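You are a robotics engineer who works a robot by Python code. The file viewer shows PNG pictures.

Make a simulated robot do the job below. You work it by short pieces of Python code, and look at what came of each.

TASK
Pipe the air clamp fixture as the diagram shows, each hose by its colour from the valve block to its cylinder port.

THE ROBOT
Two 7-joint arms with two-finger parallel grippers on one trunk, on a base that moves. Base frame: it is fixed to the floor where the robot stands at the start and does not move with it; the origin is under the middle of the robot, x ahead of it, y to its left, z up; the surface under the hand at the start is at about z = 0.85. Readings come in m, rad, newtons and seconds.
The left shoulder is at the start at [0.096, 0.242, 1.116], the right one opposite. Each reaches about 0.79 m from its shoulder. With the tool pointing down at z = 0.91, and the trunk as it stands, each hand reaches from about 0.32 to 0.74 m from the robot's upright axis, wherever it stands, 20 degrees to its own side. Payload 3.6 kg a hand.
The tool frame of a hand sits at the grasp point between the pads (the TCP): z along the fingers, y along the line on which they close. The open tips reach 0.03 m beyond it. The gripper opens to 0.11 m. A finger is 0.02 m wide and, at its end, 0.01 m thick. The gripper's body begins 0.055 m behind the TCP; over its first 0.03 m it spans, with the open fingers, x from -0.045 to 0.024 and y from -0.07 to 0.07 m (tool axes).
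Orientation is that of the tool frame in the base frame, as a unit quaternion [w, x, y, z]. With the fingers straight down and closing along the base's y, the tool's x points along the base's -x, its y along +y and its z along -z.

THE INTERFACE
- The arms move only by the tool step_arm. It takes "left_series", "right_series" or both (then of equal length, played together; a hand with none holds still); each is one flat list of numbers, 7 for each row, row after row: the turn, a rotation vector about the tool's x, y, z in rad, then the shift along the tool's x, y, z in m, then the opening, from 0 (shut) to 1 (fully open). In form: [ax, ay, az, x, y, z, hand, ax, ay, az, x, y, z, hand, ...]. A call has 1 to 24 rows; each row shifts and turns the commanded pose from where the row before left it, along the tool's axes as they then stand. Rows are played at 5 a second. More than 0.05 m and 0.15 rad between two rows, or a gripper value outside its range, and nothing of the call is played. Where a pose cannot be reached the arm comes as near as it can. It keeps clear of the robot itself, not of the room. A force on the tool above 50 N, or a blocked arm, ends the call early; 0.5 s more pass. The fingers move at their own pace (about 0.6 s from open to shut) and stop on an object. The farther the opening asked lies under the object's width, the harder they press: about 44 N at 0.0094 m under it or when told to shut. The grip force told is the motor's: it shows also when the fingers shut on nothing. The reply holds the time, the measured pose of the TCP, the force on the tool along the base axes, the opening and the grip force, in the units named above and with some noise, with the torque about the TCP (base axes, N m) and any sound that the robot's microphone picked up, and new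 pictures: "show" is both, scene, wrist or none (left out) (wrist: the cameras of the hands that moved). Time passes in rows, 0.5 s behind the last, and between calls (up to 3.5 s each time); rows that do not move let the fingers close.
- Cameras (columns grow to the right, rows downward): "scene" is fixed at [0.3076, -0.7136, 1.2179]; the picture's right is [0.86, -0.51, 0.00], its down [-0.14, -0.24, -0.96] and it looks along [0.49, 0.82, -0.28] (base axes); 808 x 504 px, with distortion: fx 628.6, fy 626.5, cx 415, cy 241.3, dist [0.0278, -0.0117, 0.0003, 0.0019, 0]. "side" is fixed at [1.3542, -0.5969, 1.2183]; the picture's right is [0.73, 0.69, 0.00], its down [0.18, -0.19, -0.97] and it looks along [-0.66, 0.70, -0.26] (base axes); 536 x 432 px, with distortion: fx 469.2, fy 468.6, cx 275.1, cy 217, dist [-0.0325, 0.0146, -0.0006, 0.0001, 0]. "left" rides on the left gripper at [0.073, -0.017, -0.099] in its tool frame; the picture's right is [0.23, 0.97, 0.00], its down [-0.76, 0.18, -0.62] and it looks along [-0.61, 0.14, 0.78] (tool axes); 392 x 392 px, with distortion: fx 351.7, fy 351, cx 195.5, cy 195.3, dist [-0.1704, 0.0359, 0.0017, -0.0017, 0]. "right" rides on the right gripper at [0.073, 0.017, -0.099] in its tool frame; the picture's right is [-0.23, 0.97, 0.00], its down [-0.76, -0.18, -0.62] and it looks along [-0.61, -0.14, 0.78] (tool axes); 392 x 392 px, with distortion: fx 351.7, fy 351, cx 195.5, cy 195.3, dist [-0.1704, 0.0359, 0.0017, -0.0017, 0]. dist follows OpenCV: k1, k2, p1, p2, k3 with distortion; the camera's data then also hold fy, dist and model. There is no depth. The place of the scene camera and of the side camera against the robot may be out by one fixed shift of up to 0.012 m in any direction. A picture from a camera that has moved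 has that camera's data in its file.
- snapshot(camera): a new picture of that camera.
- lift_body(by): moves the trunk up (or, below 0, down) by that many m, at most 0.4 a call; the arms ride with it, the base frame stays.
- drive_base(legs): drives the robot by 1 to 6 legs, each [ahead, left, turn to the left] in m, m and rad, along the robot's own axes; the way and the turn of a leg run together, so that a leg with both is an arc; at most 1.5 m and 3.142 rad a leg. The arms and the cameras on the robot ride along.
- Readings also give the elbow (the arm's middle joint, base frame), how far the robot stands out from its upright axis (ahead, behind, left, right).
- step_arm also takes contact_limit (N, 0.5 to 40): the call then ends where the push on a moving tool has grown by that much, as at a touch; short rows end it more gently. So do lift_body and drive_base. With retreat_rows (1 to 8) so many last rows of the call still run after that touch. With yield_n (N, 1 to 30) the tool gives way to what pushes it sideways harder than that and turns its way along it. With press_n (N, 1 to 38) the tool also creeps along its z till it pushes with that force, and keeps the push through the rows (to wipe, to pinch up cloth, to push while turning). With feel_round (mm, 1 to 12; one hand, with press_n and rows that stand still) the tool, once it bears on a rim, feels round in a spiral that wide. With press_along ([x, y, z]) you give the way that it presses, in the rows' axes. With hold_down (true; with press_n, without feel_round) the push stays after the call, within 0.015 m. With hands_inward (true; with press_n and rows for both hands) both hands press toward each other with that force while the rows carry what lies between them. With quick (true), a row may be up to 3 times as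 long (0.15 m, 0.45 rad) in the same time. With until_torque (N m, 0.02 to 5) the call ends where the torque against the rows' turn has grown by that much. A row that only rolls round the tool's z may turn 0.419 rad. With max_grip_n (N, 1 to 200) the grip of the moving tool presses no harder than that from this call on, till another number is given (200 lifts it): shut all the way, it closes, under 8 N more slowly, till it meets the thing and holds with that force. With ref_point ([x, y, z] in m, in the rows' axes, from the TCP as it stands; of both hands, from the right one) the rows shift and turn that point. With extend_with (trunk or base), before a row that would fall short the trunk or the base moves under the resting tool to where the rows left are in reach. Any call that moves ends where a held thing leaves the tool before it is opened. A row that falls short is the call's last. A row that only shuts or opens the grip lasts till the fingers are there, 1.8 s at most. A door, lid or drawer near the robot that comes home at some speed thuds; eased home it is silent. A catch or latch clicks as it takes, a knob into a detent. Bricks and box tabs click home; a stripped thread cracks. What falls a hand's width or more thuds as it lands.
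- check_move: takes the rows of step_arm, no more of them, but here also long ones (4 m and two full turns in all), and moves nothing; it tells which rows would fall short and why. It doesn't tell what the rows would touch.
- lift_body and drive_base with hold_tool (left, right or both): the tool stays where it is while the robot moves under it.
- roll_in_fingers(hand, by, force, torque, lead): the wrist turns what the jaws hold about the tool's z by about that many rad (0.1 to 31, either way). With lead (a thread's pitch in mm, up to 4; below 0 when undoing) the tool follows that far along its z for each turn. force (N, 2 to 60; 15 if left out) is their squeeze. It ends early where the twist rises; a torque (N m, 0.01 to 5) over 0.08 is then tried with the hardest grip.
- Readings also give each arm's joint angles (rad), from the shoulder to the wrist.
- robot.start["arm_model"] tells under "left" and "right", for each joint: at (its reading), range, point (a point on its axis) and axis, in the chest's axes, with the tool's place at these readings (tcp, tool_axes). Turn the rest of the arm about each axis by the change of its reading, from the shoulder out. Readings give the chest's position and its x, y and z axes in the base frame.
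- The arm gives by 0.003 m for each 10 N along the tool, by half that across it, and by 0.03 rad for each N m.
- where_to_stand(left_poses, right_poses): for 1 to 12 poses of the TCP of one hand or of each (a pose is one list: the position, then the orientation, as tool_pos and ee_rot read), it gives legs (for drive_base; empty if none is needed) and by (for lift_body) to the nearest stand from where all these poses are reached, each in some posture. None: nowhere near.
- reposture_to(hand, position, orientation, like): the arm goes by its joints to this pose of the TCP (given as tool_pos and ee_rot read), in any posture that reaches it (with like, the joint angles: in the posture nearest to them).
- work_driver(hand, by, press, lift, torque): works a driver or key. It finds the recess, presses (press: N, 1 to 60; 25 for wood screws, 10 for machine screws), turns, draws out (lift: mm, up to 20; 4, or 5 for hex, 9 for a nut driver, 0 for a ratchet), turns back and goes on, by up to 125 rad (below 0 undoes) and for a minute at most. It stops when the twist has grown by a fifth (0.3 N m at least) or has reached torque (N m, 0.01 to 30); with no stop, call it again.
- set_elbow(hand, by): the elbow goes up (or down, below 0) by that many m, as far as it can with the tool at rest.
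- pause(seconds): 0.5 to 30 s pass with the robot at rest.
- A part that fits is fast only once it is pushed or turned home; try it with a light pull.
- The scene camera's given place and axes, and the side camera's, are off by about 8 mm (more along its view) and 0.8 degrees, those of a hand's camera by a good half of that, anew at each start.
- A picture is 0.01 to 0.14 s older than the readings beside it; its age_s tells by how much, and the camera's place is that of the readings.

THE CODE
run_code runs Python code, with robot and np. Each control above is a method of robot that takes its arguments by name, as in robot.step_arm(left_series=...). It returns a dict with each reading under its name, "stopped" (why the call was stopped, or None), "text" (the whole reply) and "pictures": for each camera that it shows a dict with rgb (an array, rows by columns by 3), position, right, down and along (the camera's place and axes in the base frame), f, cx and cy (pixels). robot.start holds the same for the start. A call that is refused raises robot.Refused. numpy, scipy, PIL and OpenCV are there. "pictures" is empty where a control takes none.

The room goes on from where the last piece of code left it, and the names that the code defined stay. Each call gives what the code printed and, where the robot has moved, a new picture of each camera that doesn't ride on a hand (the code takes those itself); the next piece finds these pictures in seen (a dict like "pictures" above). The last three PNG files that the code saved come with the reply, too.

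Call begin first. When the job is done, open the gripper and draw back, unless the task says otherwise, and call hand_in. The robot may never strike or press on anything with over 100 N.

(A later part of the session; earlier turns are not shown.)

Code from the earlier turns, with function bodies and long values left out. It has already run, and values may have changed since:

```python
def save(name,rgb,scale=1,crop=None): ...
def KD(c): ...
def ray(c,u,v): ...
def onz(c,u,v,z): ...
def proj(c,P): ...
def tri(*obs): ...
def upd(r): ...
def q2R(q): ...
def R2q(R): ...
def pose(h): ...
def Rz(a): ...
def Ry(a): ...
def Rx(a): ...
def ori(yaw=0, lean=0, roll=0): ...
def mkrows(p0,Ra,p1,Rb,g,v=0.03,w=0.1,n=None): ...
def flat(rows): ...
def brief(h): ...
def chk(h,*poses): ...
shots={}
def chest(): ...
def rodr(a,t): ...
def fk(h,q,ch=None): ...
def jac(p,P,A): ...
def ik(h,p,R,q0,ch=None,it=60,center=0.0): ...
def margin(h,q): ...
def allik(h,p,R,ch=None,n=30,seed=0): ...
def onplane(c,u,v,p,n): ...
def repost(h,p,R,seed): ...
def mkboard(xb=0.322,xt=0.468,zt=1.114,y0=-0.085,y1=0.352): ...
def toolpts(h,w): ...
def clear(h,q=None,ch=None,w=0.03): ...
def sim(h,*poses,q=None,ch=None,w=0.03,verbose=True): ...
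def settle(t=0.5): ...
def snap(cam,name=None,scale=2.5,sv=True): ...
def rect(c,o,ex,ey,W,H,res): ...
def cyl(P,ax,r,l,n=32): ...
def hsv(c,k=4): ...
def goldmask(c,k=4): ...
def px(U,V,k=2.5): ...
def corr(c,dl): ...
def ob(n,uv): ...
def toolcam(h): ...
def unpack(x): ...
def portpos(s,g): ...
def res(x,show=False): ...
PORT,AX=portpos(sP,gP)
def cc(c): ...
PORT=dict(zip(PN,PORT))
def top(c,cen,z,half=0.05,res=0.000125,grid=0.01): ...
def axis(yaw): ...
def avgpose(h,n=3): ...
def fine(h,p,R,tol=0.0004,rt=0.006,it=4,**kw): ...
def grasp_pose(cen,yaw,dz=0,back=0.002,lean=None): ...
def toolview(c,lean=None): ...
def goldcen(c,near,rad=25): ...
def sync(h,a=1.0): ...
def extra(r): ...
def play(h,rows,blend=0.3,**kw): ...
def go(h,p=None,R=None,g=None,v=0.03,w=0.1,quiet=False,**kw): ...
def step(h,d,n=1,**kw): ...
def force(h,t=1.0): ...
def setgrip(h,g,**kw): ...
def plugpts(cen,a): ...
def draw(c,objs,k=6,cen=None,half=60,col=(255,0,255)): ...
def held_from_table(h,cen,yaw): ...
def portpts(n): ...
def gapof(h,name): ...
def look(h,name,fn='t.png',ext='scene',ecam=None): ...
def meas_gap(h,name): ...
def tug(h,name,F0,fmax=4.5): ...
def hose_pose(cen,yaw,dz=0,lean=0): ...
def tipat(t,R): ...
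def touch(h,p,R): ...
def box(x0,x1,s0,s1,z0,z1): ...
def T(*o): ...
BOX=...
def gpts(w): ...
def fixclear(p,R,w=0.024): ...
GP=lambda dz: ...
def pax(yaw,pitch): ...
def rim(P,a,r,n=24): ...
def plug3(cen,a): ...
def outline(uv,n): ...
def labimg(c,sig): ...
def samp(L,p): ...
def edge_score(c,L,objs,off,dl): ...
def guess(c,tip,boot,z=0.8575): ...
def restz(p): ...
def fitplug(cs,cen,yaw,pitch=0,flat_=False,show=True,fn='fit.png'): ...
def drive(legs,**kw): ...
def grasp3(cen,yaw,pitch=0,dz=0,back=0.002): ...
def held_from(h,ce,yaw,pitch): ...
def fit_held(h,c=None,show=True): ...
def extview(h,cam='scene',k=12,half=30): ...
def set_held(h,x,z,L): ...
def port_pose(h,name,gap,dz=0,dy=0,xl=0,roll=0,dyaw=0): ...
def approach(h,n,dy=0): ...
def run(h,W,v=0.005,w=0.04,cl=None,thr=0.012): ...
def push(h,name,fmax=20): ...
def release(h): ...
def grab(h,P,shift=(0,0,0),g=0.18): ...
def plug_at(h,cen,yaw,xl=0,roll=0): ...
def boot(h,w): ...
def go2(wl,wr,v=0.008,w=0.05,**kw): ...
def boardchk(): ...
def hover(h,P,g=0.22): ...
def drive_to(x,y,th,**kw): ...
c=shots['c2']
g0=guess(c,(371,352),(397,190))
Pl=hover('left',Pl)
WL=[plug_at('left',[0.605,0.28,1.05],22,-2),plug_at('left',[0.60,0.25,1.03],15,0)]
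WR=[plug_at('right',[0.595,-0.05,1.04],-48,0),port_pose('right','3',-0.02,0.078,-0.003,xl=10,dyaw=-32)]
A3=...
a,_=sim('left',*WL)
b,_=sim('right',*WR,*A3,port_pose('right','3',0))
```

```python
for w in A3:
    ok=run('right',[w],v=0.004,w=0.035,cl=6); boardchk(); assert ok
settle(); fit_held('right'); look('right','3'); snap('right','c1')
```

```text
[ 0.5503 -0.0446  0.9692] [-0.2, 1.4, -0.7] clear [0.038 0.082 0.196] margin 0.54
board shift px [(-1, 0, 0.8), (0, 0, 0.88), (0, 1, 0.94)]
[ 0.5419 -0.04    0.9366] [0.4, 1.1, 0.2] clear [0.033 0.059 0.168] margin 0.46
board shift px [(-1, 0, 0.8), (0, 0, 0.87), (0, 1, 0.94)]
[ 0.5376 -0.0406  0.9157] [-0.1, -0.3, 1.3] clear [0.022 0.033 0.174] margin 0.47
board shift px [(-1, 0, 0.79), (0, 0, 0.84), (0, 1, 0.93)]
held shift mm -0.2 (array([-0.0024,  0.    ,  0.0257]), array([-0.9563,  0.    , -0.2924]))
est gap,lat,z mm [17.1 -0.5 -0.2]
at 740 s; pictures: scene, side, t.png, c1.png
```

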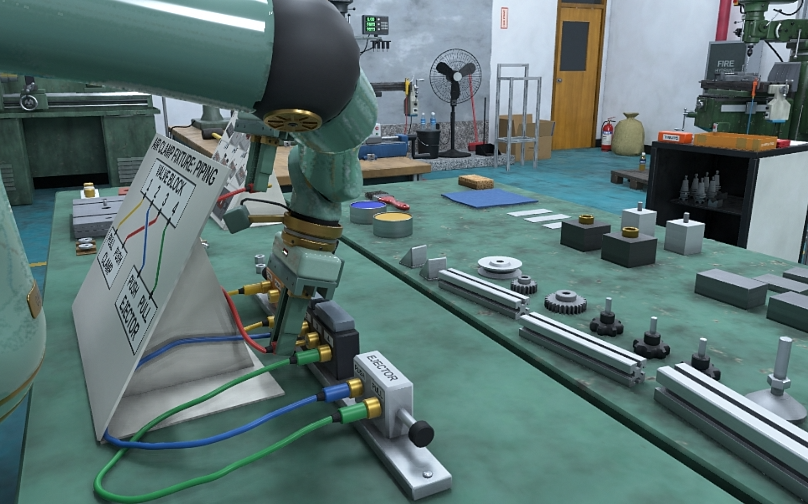

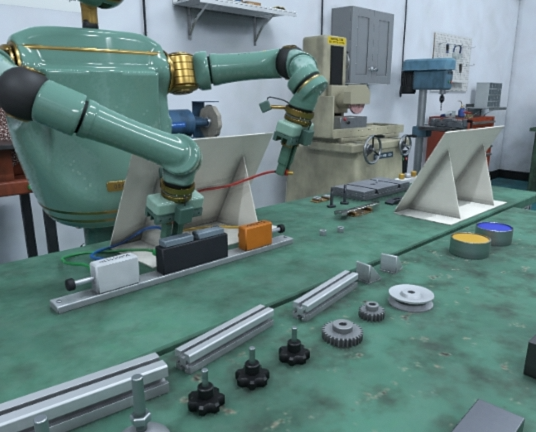

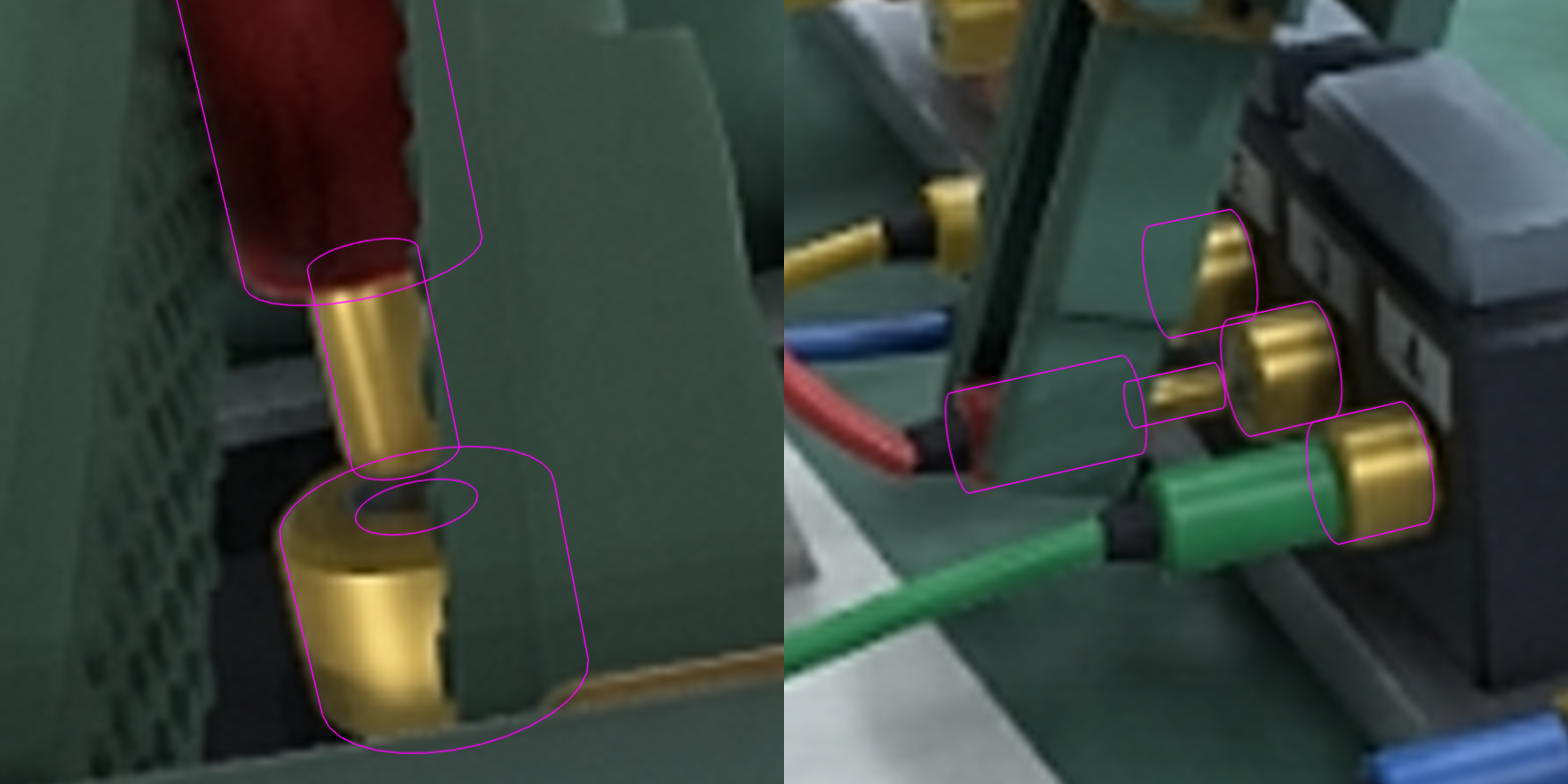

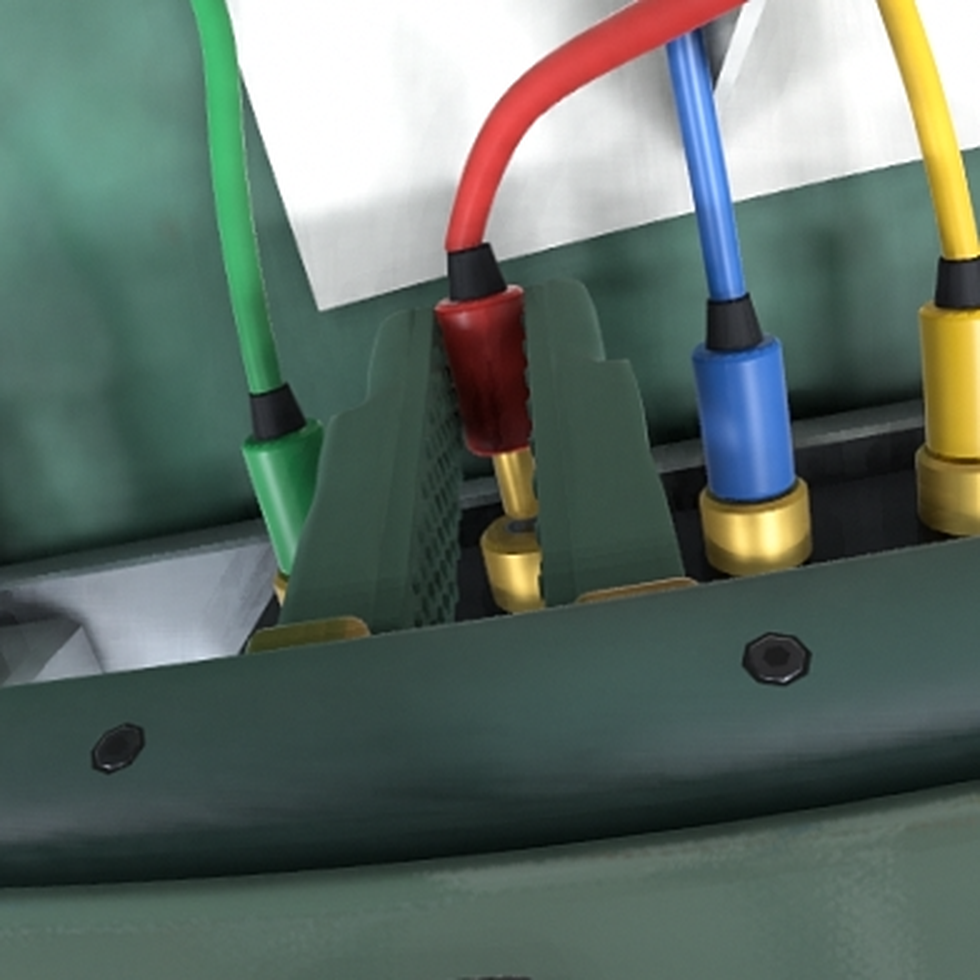

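```python
step('right',0.001*AX,1,blend=0)
F0,sn=push('right','3')
print(F0,sn)
if sn:
    tug('right','3',F0)
look('right','3')
boardchk()
```

```text
0 [14.5 -0.2 -0.3] [0.1 0.8 0.5] 
1 [11.7 -0.   0.7] [-1.4 -0.3 -1.5] 
2 [12.3  0.8 -0.3] [-2.5 -0.7 -0.4] 
3 [12.   0.7 -0.2] [-3.2  0.9 -1.5] 
4 [11.7 -0.3 -0.4] [-4.8  3.2  0.3] 
5 [ 7.8 -0.3 -0. ] [-4.3  1.   0.5] 
6 [ 6.7 -0.9 -0.1] [-8.3  0.1 -0.9] 
7 [ 5.8 -1.   0.5] [-11.2  -0.5   2. ] 
8 [ 5.3 -1.   0.6] [-13.2   0.2   2.4] 
9 [ 5.3 -0.2 -0.4] [-15.8   1.    1.2] 
MSG heard: snap
10 [ 1.3  0.1 -0.2] [-12.6   0.1   0.4] snap
11 [ 0.9 -0.9  0.4] [-15.4  -0.7   1.3] 
[ 1.3 -0.4  0.5] True
tug [ 0.9 -0.9  0.4] [-15.   -0.8   1.6]
tug [ 0.9 -1.   0.4] [-11.1   2.1  -0.1]
tug [ 0.7 -1.   0.3] [-6.2  0.6  2.4]
tug [ 0.9 -1.   0.3] [2.7 0.6 1.5]
tug [ 0.7 -0.5 -0. ] [ 5.6  3.9 -4.3]
relaxed [ 0.7 -0.6 -0. ] [ 2.4  1.5 -0.1]
est gap,lat,z mm [ 0.8 -0.6 -0. ]
board shift px [(-1, 0, 0.79), (-1, 0, 0.83), (-1, 1, 0.92)]
at 764 s; pictures: scene, side, t.png
```

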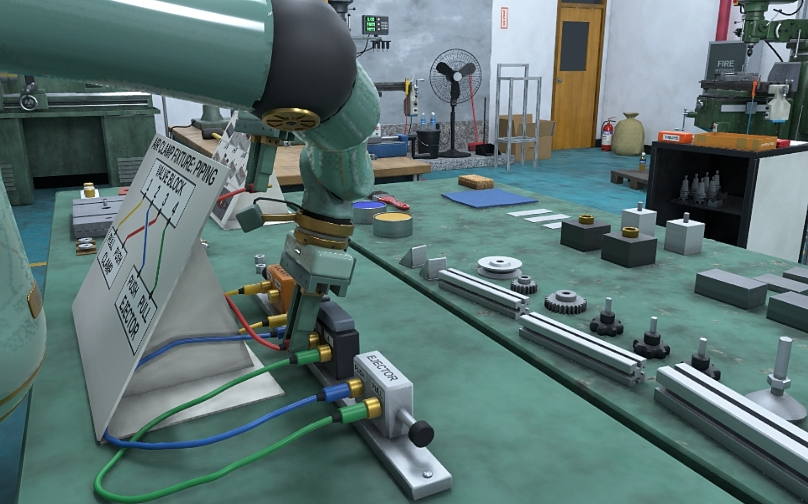

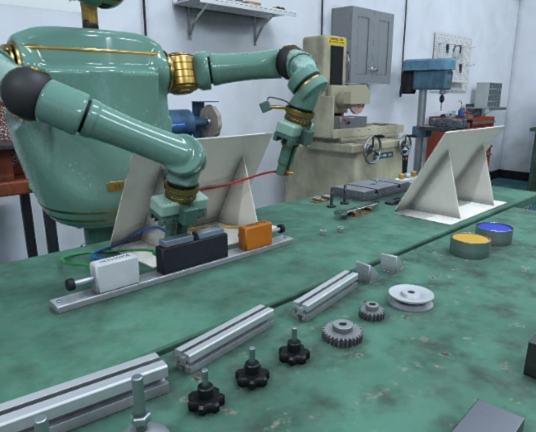

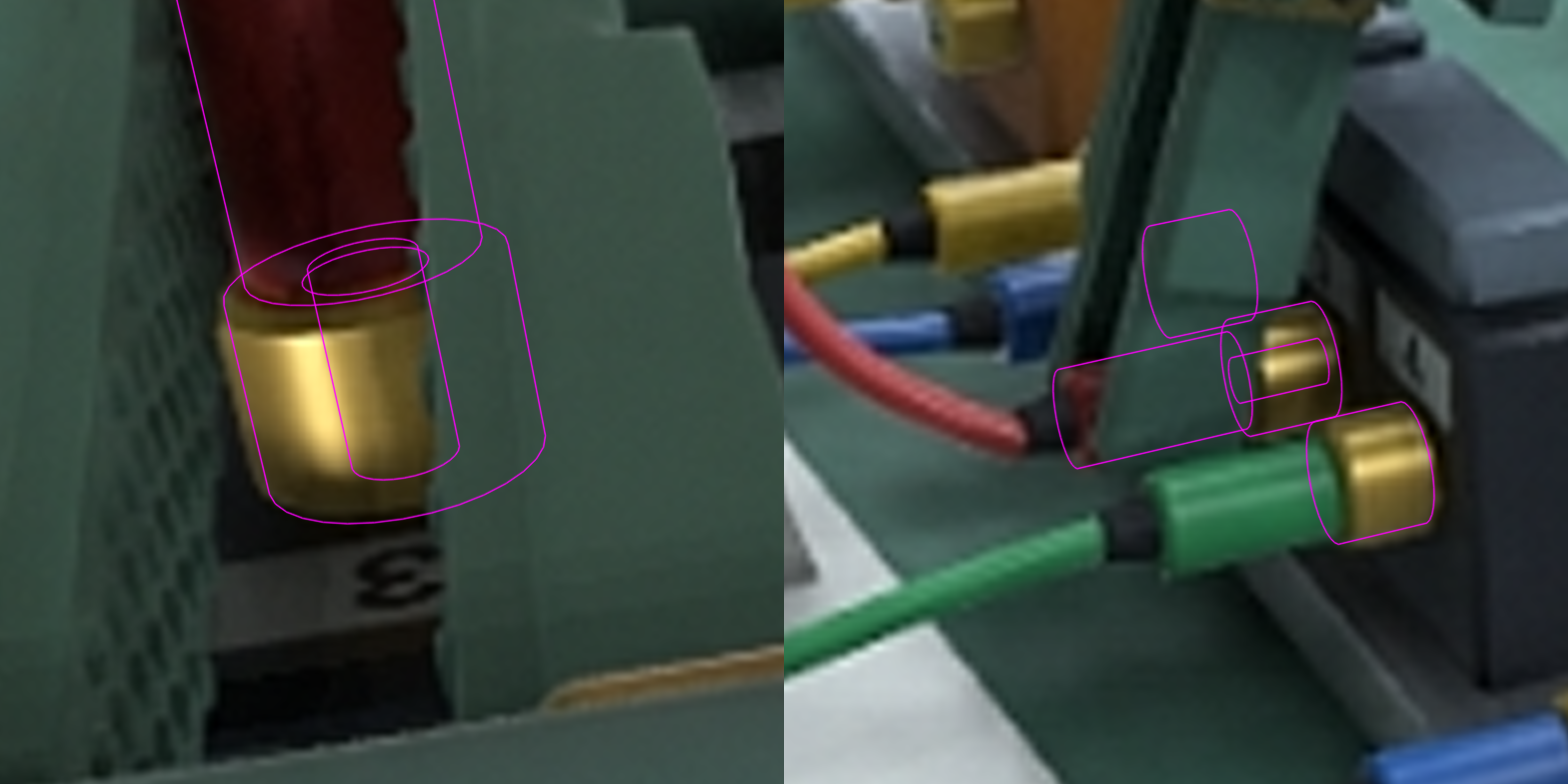

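```python
release('right')
boardchk()
snap('right','r.png')
```

```text
grip right 0.0226 0.0
[ 0.587  -0.0404  0.9786] [0.4, -0.5, 0.9] clear [0.057 0.089 0.167] margin 0.26
[ 0.6313 -0.0403  1.0039] [0.7, 0.2, -0.5] clear [0.095 0.108 0.157] margin 0.13
board shift px [(-1, 0, 0.79), (-1, 0, 0.82), (-1, 0, 0.94)]
at 771 s; pictures: scene, side, r.png.png
```

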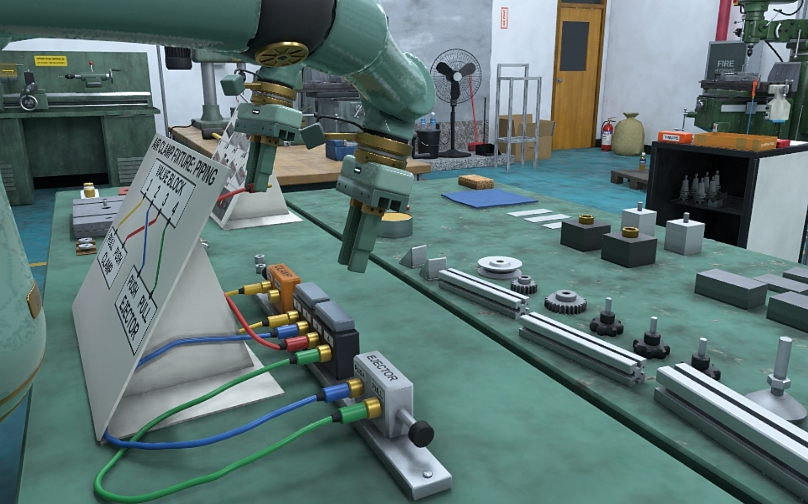

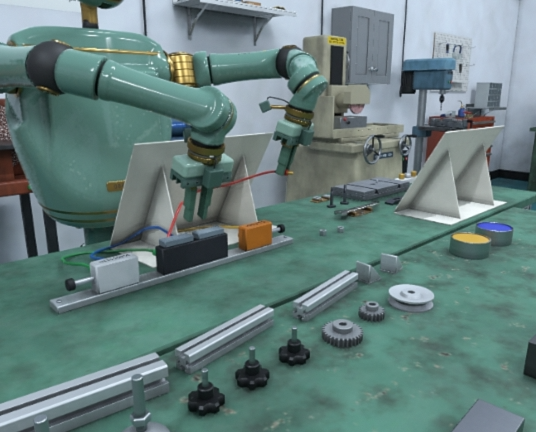

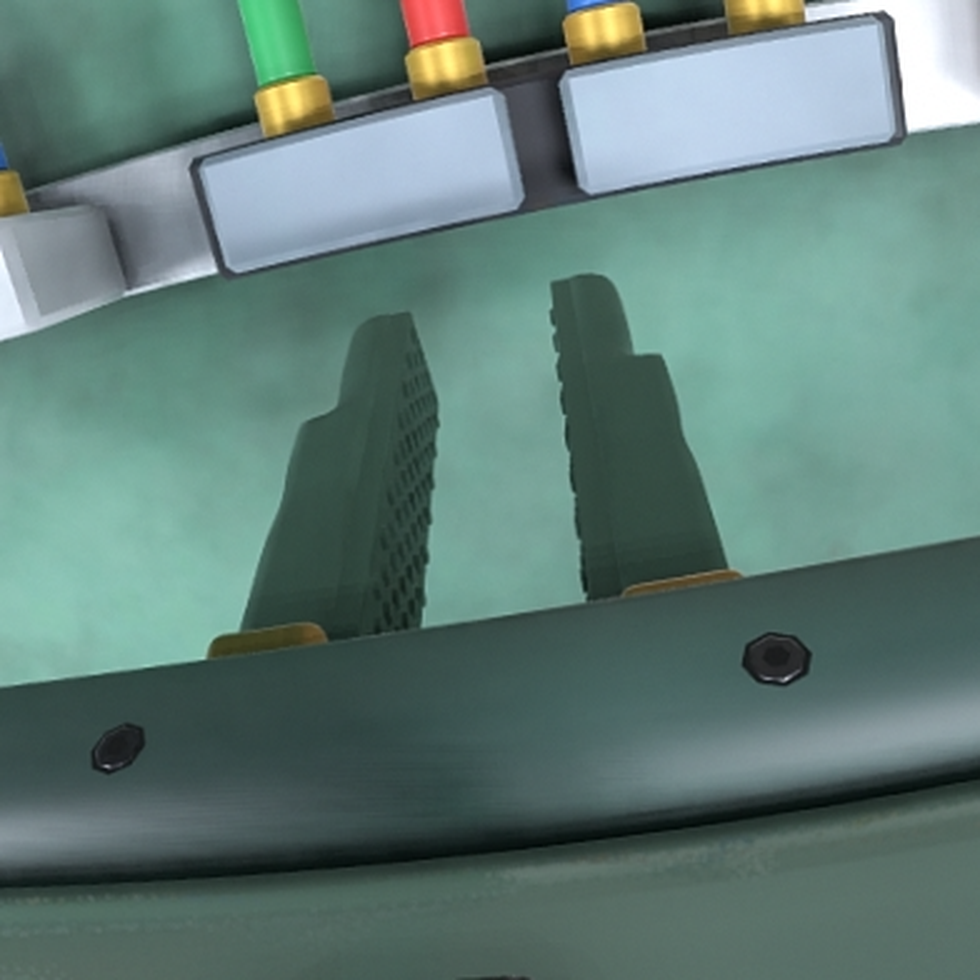

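```python
sim('right',(np.array([0.62,-0.33,1.05]),ori(-60,12)))
go('right',[0.62,-0.33,1.05],ori(-60,12),v=0.02)
A=approach('left','CS')
for a in A: print(np.round(a[0],4))
sim('left',*A,port_pose('left','CS',0))
boardchk()
```

```text
sim [ 0.62 -0.33  1.05] err 0.0000 margin 0.22 clear [0.093 0.12  0.178] q [ 1.82  0.78 -1.95  1.44 -1.67  1.6  -2.12] elb [ 0.38  -0.474  1.3  ]
right p [ 0.6199 -0.3308  1.0501] z [-0.11   0.183 -0.977] x [-0.487  0.847  0.213] F [0.7, 0.0, 0.4] w 0.0226 gf 0.1 elb [0.3812, -0.4743, 1.3004] q [1.819, 0.782, -1.946, 1.442, -1.676, 1.607, -2.122] stop None
[0.5884 0.1306 0.9904]
[0.5577 0.1325 0.9699]
[0.5489 0.133  0.9353]
[0.547  0.1331 0.9164]
  sim [0.5884 0.1306 0.9904] err 0.0000 margin 0.35 clear [0.065 0.093 0.102] q [ 1.68  0.58 -1.95  1.54  2.51 -1.75  1.46] elb [0.513 0.348 1.265]
  sim [0.5577 0.1325 0.9699] err 0.0000 margin 0.36 clear [0.04  0.074 0.09 ] q [ 1.63  0.61 -1.97  1.62  2.49 -1.71  1.48] elb [0.51  0.355 1.253]
  sim [0.5489 0.133  0.9353] err 0.0000 margin 0.44 clear [0.033 0.051 0.072] q [ 1.56  0.61 -1.97  1.63  2.35 -1.62  1.47] elb [0.507 0.356 1.233]
  sim [0.547  0.1331 0.9164] err 0.0000 margin 0.59 clear [0.029 0.034 0.068] q [ 1.54  0.65 -1.98  1.75  2.1  -1.47  1.53] elb [0.501 0.368 1.228]
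  sim [0.565  0.132  0.9164] err 0.0000 margin 0.60 clear [0.044 0.042 0.066] q [ 1.53  0.63 -1.96  1.67  2.13 -1.49  1.48] elb [0.505 0.361 1.227]
board shift px [(-1, 0, 0.78), (-1, 0, 0.84), (-1, 0, 0.95)]
at 774 s; pictures: scene, side
```

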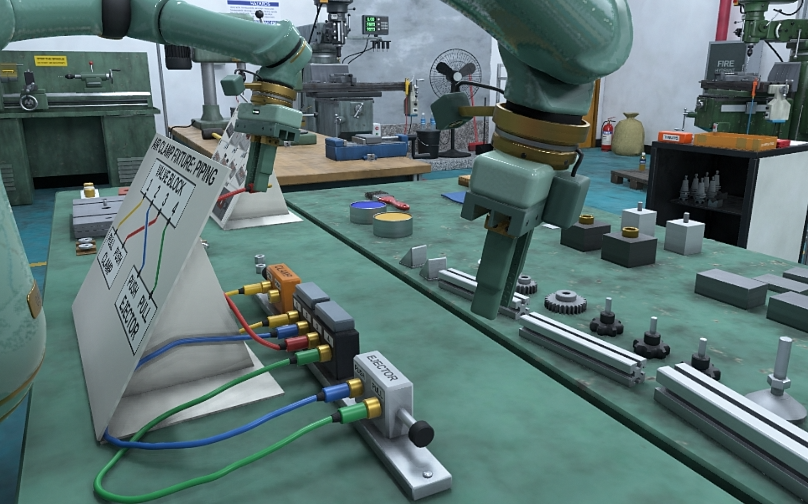

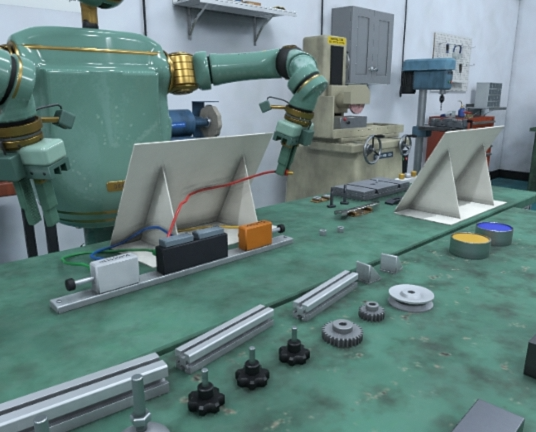

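```python
run('left',A[:1],v=0.004)
boardchk()
snap('left','l')
```

```text
[0.5895 0.1313 0.992 ] [0.3, -0.3, -0.2] clear [0.065 0.092 0.1  ] margin 0.35
board shift px [(-10, 2, 0.7), (-5, 0, 0.5), (-7, 3, 0.97)]
at 783 s; pictures: scene, side, l.png
```

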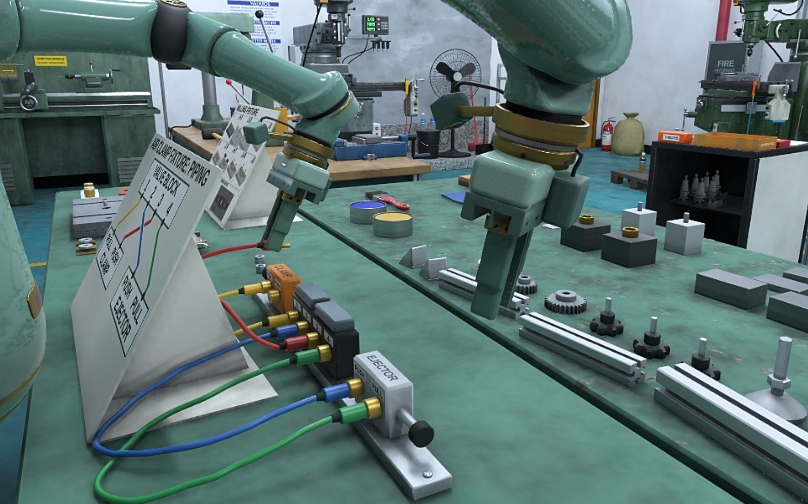

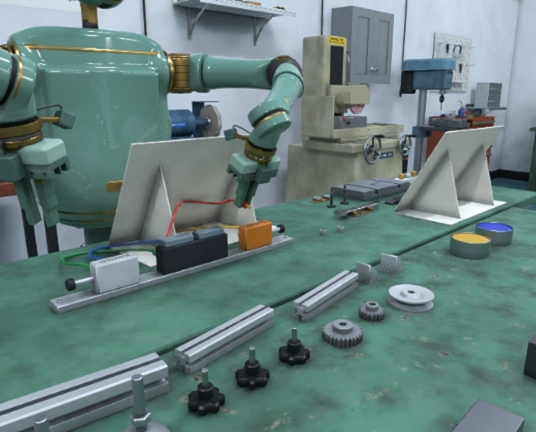

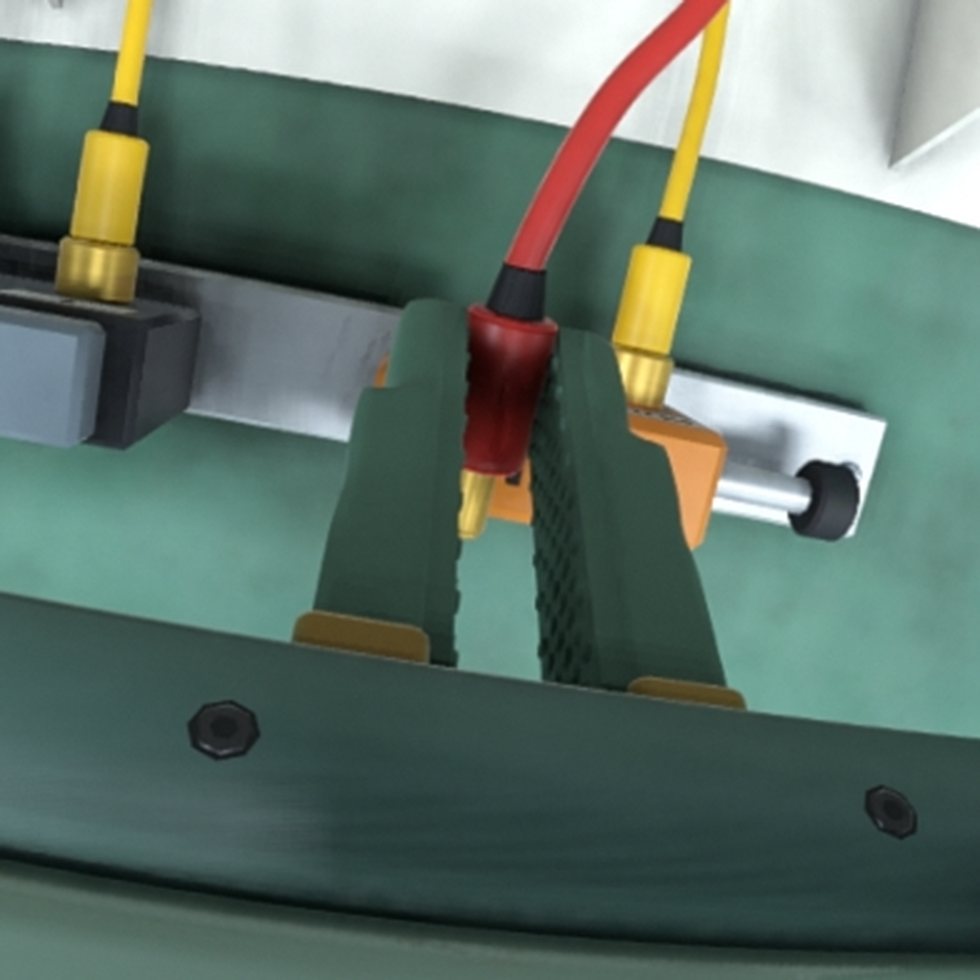

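```python
from PIL import Image
import inspect
s=robot.snapshot(camera='side')['pictures']['side']
im=Image.fromarray(s['rgb'][120:300,90:320]).resize((1380,1080),Image.LANCZOS); im.save('a.png')
s2=robot.snapshot(camera='scene')['pictures']['scene']
im=Image.fromarray(s2['rgb'][120:504,50:400]).resize((1050,1152),Image.LANCZOS); im.save('b.png')
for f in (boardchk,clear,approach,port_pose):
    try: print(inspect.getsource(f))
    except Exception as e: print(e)
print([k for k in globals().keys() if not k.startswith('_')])
```

```text
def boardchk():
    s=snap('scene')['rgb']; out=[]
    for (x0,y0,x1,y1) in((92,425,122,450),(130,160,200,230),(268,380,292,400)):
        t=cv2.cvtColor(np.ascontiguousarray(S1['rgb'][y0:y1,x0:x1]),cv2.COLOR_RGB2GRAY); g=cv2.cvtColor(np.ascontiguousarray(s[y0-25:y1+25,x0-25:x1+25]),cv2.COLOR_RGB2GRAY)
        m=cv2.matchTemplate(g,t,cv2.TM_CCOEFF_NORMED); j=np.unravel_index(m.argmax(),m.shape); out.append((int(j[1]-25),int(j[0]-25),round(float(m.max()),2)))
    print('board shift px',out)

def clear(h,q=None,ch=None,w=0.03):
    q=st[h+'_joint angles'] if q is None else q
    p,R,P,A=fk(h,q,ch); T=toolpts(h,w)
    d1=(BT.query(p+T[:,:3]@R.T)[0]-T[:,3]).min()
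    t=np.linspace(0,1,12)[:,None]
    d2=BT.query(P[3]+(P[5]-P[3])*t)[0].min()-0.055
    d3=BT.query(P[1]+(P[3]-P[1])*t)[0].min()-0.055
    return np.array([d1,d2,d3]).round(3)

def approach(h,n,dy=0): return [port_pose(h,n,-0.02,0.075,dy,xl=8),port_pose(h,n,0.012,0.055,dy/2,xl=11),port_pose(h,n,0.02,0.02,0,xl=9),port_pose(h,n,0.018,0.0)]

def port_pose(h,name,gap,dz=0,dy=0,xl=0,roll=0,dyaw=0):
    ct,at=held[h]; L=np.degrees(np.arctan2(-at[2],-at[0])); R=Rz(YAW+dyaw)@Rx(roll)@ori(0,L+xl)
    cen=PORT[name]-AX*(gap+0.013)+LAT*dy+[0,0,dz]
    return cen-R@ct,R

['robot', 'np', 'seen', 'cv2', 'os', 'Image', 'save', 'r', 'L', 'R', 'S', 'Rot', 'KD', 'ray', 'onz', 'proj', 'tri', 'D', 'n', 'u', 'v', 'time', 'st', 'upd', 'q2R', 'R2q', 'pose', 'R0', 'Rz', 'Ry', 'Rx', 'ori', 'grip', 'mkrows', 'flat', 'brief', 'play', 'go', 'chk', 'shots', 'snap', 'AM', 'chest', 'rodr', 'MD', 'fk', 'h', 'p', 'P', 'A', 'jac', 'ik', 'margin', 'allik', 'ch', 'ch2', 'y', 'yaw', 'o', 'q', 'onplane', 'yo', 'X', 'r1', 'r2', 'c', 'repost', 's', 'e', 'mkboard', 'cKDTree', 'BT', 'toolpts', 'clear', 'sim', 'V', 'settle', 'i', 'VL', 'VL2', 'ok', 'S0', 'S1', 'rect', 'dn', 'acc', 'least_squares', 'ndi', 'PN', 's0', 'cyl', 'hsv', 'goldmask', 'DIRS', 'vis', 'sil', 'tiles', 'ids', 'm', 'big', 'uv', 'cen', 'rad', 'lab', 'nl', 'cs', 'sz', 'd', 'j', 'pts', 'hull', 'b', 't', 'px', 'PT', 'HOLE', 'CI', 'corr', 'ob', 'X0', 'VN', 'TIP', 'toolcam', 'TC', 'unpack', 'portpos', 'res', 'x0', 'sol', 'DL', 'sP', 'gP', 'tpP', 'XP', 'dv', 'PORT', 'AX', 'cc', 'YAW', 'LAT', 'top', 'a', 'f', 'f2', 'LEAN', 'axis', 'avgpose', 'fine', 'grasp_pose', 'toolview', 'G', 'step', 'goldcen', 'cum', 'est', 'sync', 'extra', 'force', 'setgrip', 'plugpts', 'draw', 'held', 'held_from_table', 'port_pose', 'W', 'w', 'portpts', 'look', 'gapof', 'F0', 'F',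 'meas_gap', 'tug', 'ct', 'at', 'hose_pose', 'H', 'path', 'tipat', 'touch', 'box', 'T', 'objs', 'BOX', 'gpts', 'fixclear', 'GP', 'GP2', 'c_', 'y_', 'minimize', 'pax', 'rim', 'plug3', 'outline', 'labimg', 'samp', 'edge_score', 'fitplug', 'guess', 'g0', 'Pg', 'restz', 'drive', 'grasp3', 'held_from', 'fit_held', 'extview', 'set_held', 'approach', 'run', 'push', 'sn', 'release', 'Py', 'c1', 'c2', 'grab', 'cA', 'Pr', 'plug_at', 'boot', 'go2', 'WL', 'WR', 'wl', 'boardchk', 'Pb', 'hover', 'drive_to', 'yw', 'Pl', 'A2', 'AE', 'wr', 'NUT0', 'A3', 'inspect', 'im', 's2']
at 783 s; pictures: a.png, b.png
```

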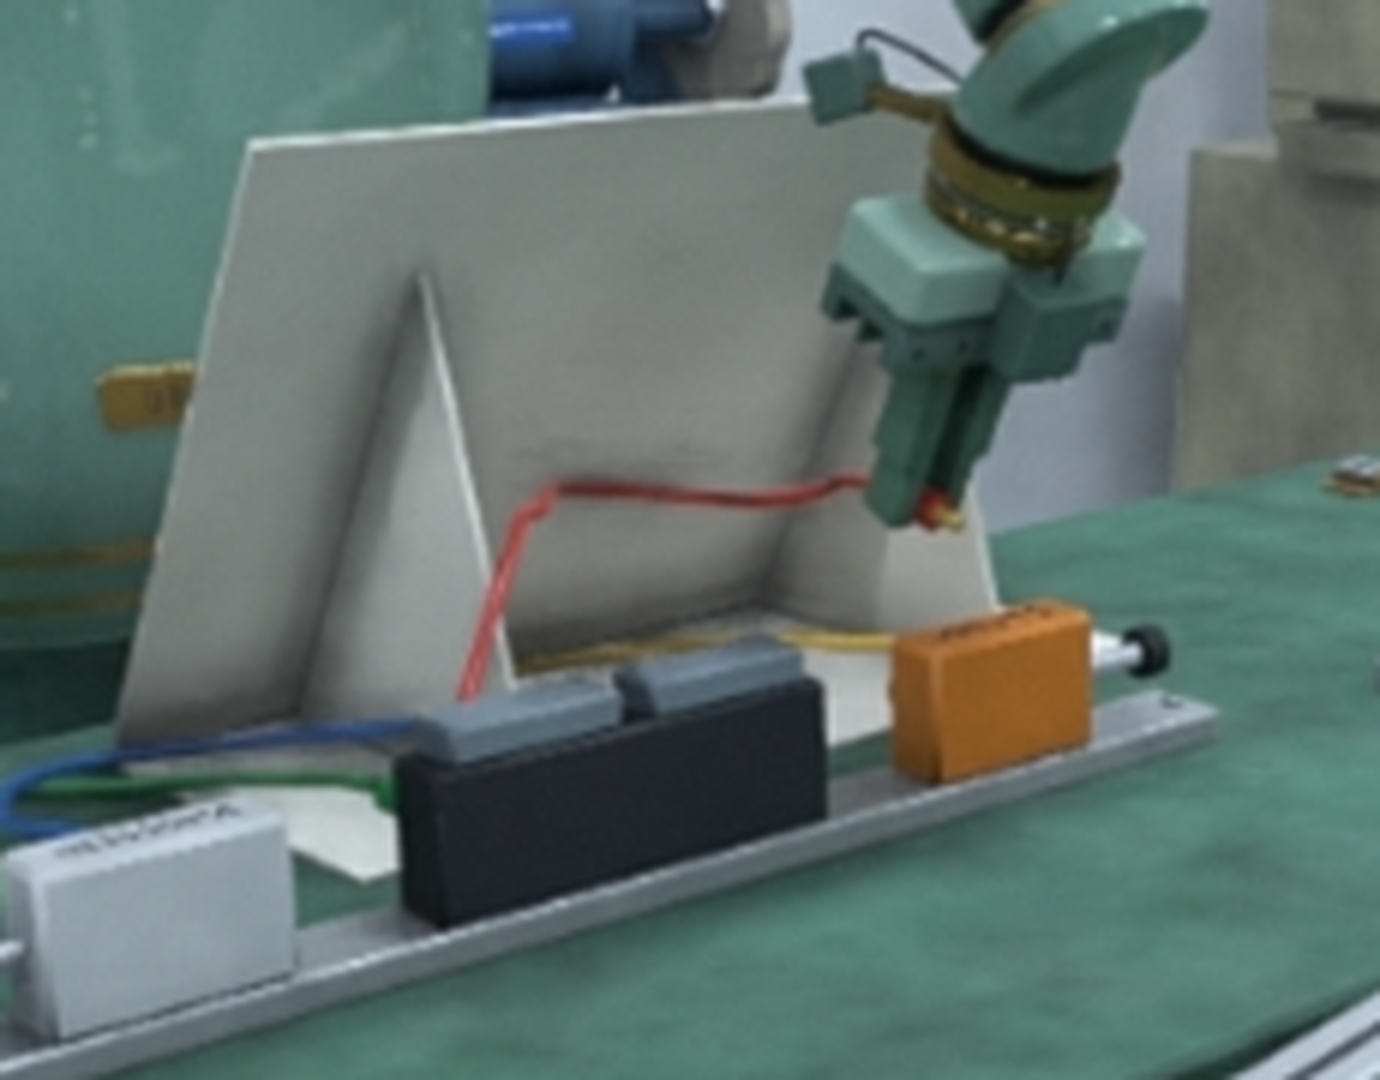

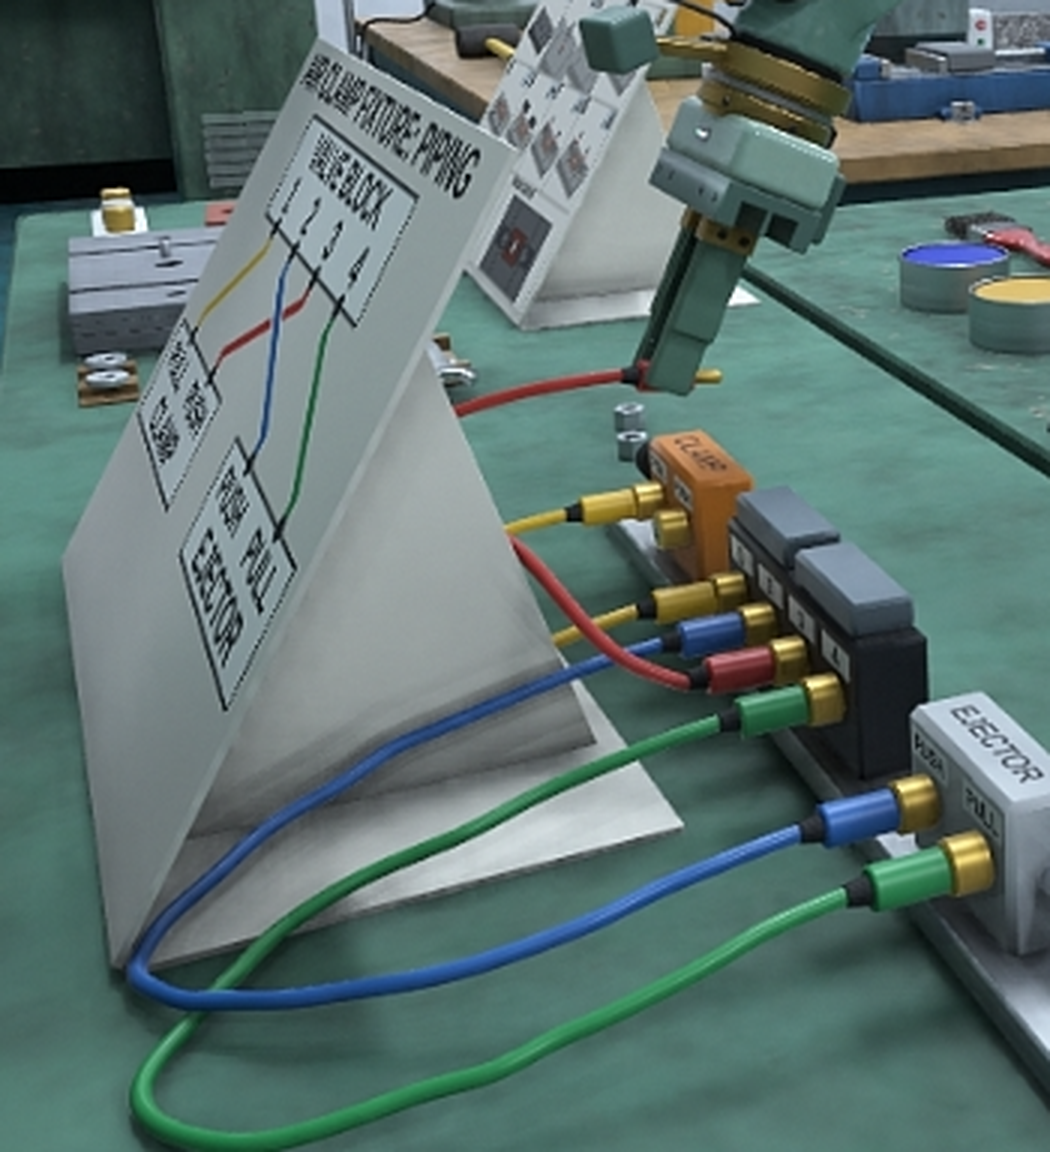

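```python
print(BOX if isinstance(BOX,(list,dict,tuple)) else type(BOX)); print(PORT)
s=snap('scene'); 
for nm,uv0,uv1 in (('near',(100,442),(88,444)),('rear',(284,393),(277,396))):
    print(nm,onz(s,*uv0,0.86),onz(s,*uv1,0.86)) if onz.__code__.co_argcount==4 else print(nm,onz(s,uv0,0.86),onz(s,uv1,0.86))
B=[port_pose('left','CS',-0.015,0.06,0.07,xl=4,dyaw=10),port_pose('left','CS',0.012,0.045,0.08,xl=5,dyaw=15),port_pose('left','CS',0.015,0.03,0.08,xl=4,dyaw=15),port_pose('left','CS',0.015,0.032,0.03,xl=4,dyaw=8),port_pose('left','CS',0.016,0.03,0.0,xl=4)]
sim('left',*B)
```

```text
[(0.013, 0.043, -0.103, 0.063, 0.862, 0.921), (0.016, 0.04, -0.098, 0.058, 0.921, 0.933), (0.013, 0.043, -0.236, -0.154, 0.862, 0.922), (0.013, 0.043, 0.113, 0.195, 0.862, 0.922), (0.0, 0.04, -0.312, 0.268, 0.85, 0.862), (0.017, 0.039, -0.295, -0.236, 0.88, 0.903), (0.017, 0.039, 0.195, 0.25, 0.88, 0.903)]
{'EL': array([ 0.5516, -0.217 ,  0.8911]), 'ES': array([ 0.5543, -0.1733,  0.8911]), '4': array([ 0.5599, -0.0801,  0.8911]), '3': array([ 0.5623, -0.0403,  0.8911]), '2': array([ 0.5647, -0.0005,  0.8911]), '1': array([0.5671, 0.0391, 0.8911]), 'CS': array([0.5727, 0.1316, 0.8911]), 'CL': array([0.5754, 0.1754, 0.8911])}
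near [ 0.3208 -0.095   0.86  ] [ 0.3105 -0.0926  0.86  ]
rear [ 0.5057 -0.0978  0.86  ] [ 0.4968 -0.1001  0.86  ]
  sim [0.5859 0.2021 0.976 ] err 0.0000 margin 0.39 clear [0.052 0.073 0.1  ] q [ 1.66  0.82 -1.96  1.66  2.37 -1.65  1.48] elb [0.478 0.413 1.261]
  sim [0.5599 0.2144 0.9608] err 0.0000 margin 0.52 clear [0.028 0.054 0.11 ] q [ 1.64  0.9  -1.98  1.75  2.31 -1.58  1.54] elb [0.462 0.433 1.255]
  sim [0.5564 0.2145 0.946 ] err 0.0000 margin 0.58 clear [0.029 0.043 0.107] q [ 1.61  0.9  -1.98  1.76  2.25 -1.53  1.54] elb [0.461 0.433 1.248]
  sim [0.5535 0.1638 0.948 ] err 0.0000 margin 0.59 clear [0.026 0.046 0.089] q [ 1.6   0.76 -1.97  1.75  2.26 -1.54  1.56] elb [0.488 0.396 1.246]
  sim [0.5507 0.1329 0.946 ] err 0.0000 margin 0.60 clear [0.024 0.053 0.081] q [ 1.59  0.65 -1.96  1.72  2.26 -1.57  1.52] elb [0.504 0.366 1.242]
at 783 s; pictures: none, as the robot has not moved
```

```python
for b_ in B: print(fixclear(*b_))
run('left',B[:1],v=0.004); boardchk()
run('left',B[1:2],v=0.003); boardchk()
def views():
    s=robot.snapshot(camera='side')['pictures']['side']
    a=Image.fromarray(s['rgb'][120:300,90:320]).resize((920,720),Image.LANCZOS)
    s2=robot.snapshot(camera='scene')['pictures']['scene']
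    b=Image.fromarray(s2['rgb'][144:504,50:400]).resize((700,720),Image.LANCZOS)
    o=Image.new('RGB',(1620,720)); o.paste(a,(0,0)); o.paste(b,(920,0)); o.save('v.png')
views(); snap('left','l')
```

```text
(0.0224, 3, array([-0.01 , -0.022,  0.03 ]))
(0.0279, 3, array([-0.01 , -0.022,  0.026]))
(0.0237, 3, array([-0.012, -0.027,  0.006]))
(0.0272, 3, array([-0.012, -0.027,  0.006]))
(0.03, 3, array([-0.012,  0.012,  0.006]))
[0.584  0.2029 0.9758] [0.0, 0.5, 0.7] clear [0.049 0.072 0.108] margin 0.5
board shift px [(-10, 2, 0.7), (-5, 0, 0.51), (-7, 3, 0.97)]
[0.5609 0.2142 0.961 ] [0.6, 0.0, -0.3] clear [0.028 0.053 0.112] margin 0.55
board shift px [(-10, 2, 0.7), (-5, 0, 0.51), (-7, 3, 0.97)]
at 790 s; pictures: scene, side, v.png, l.png
```

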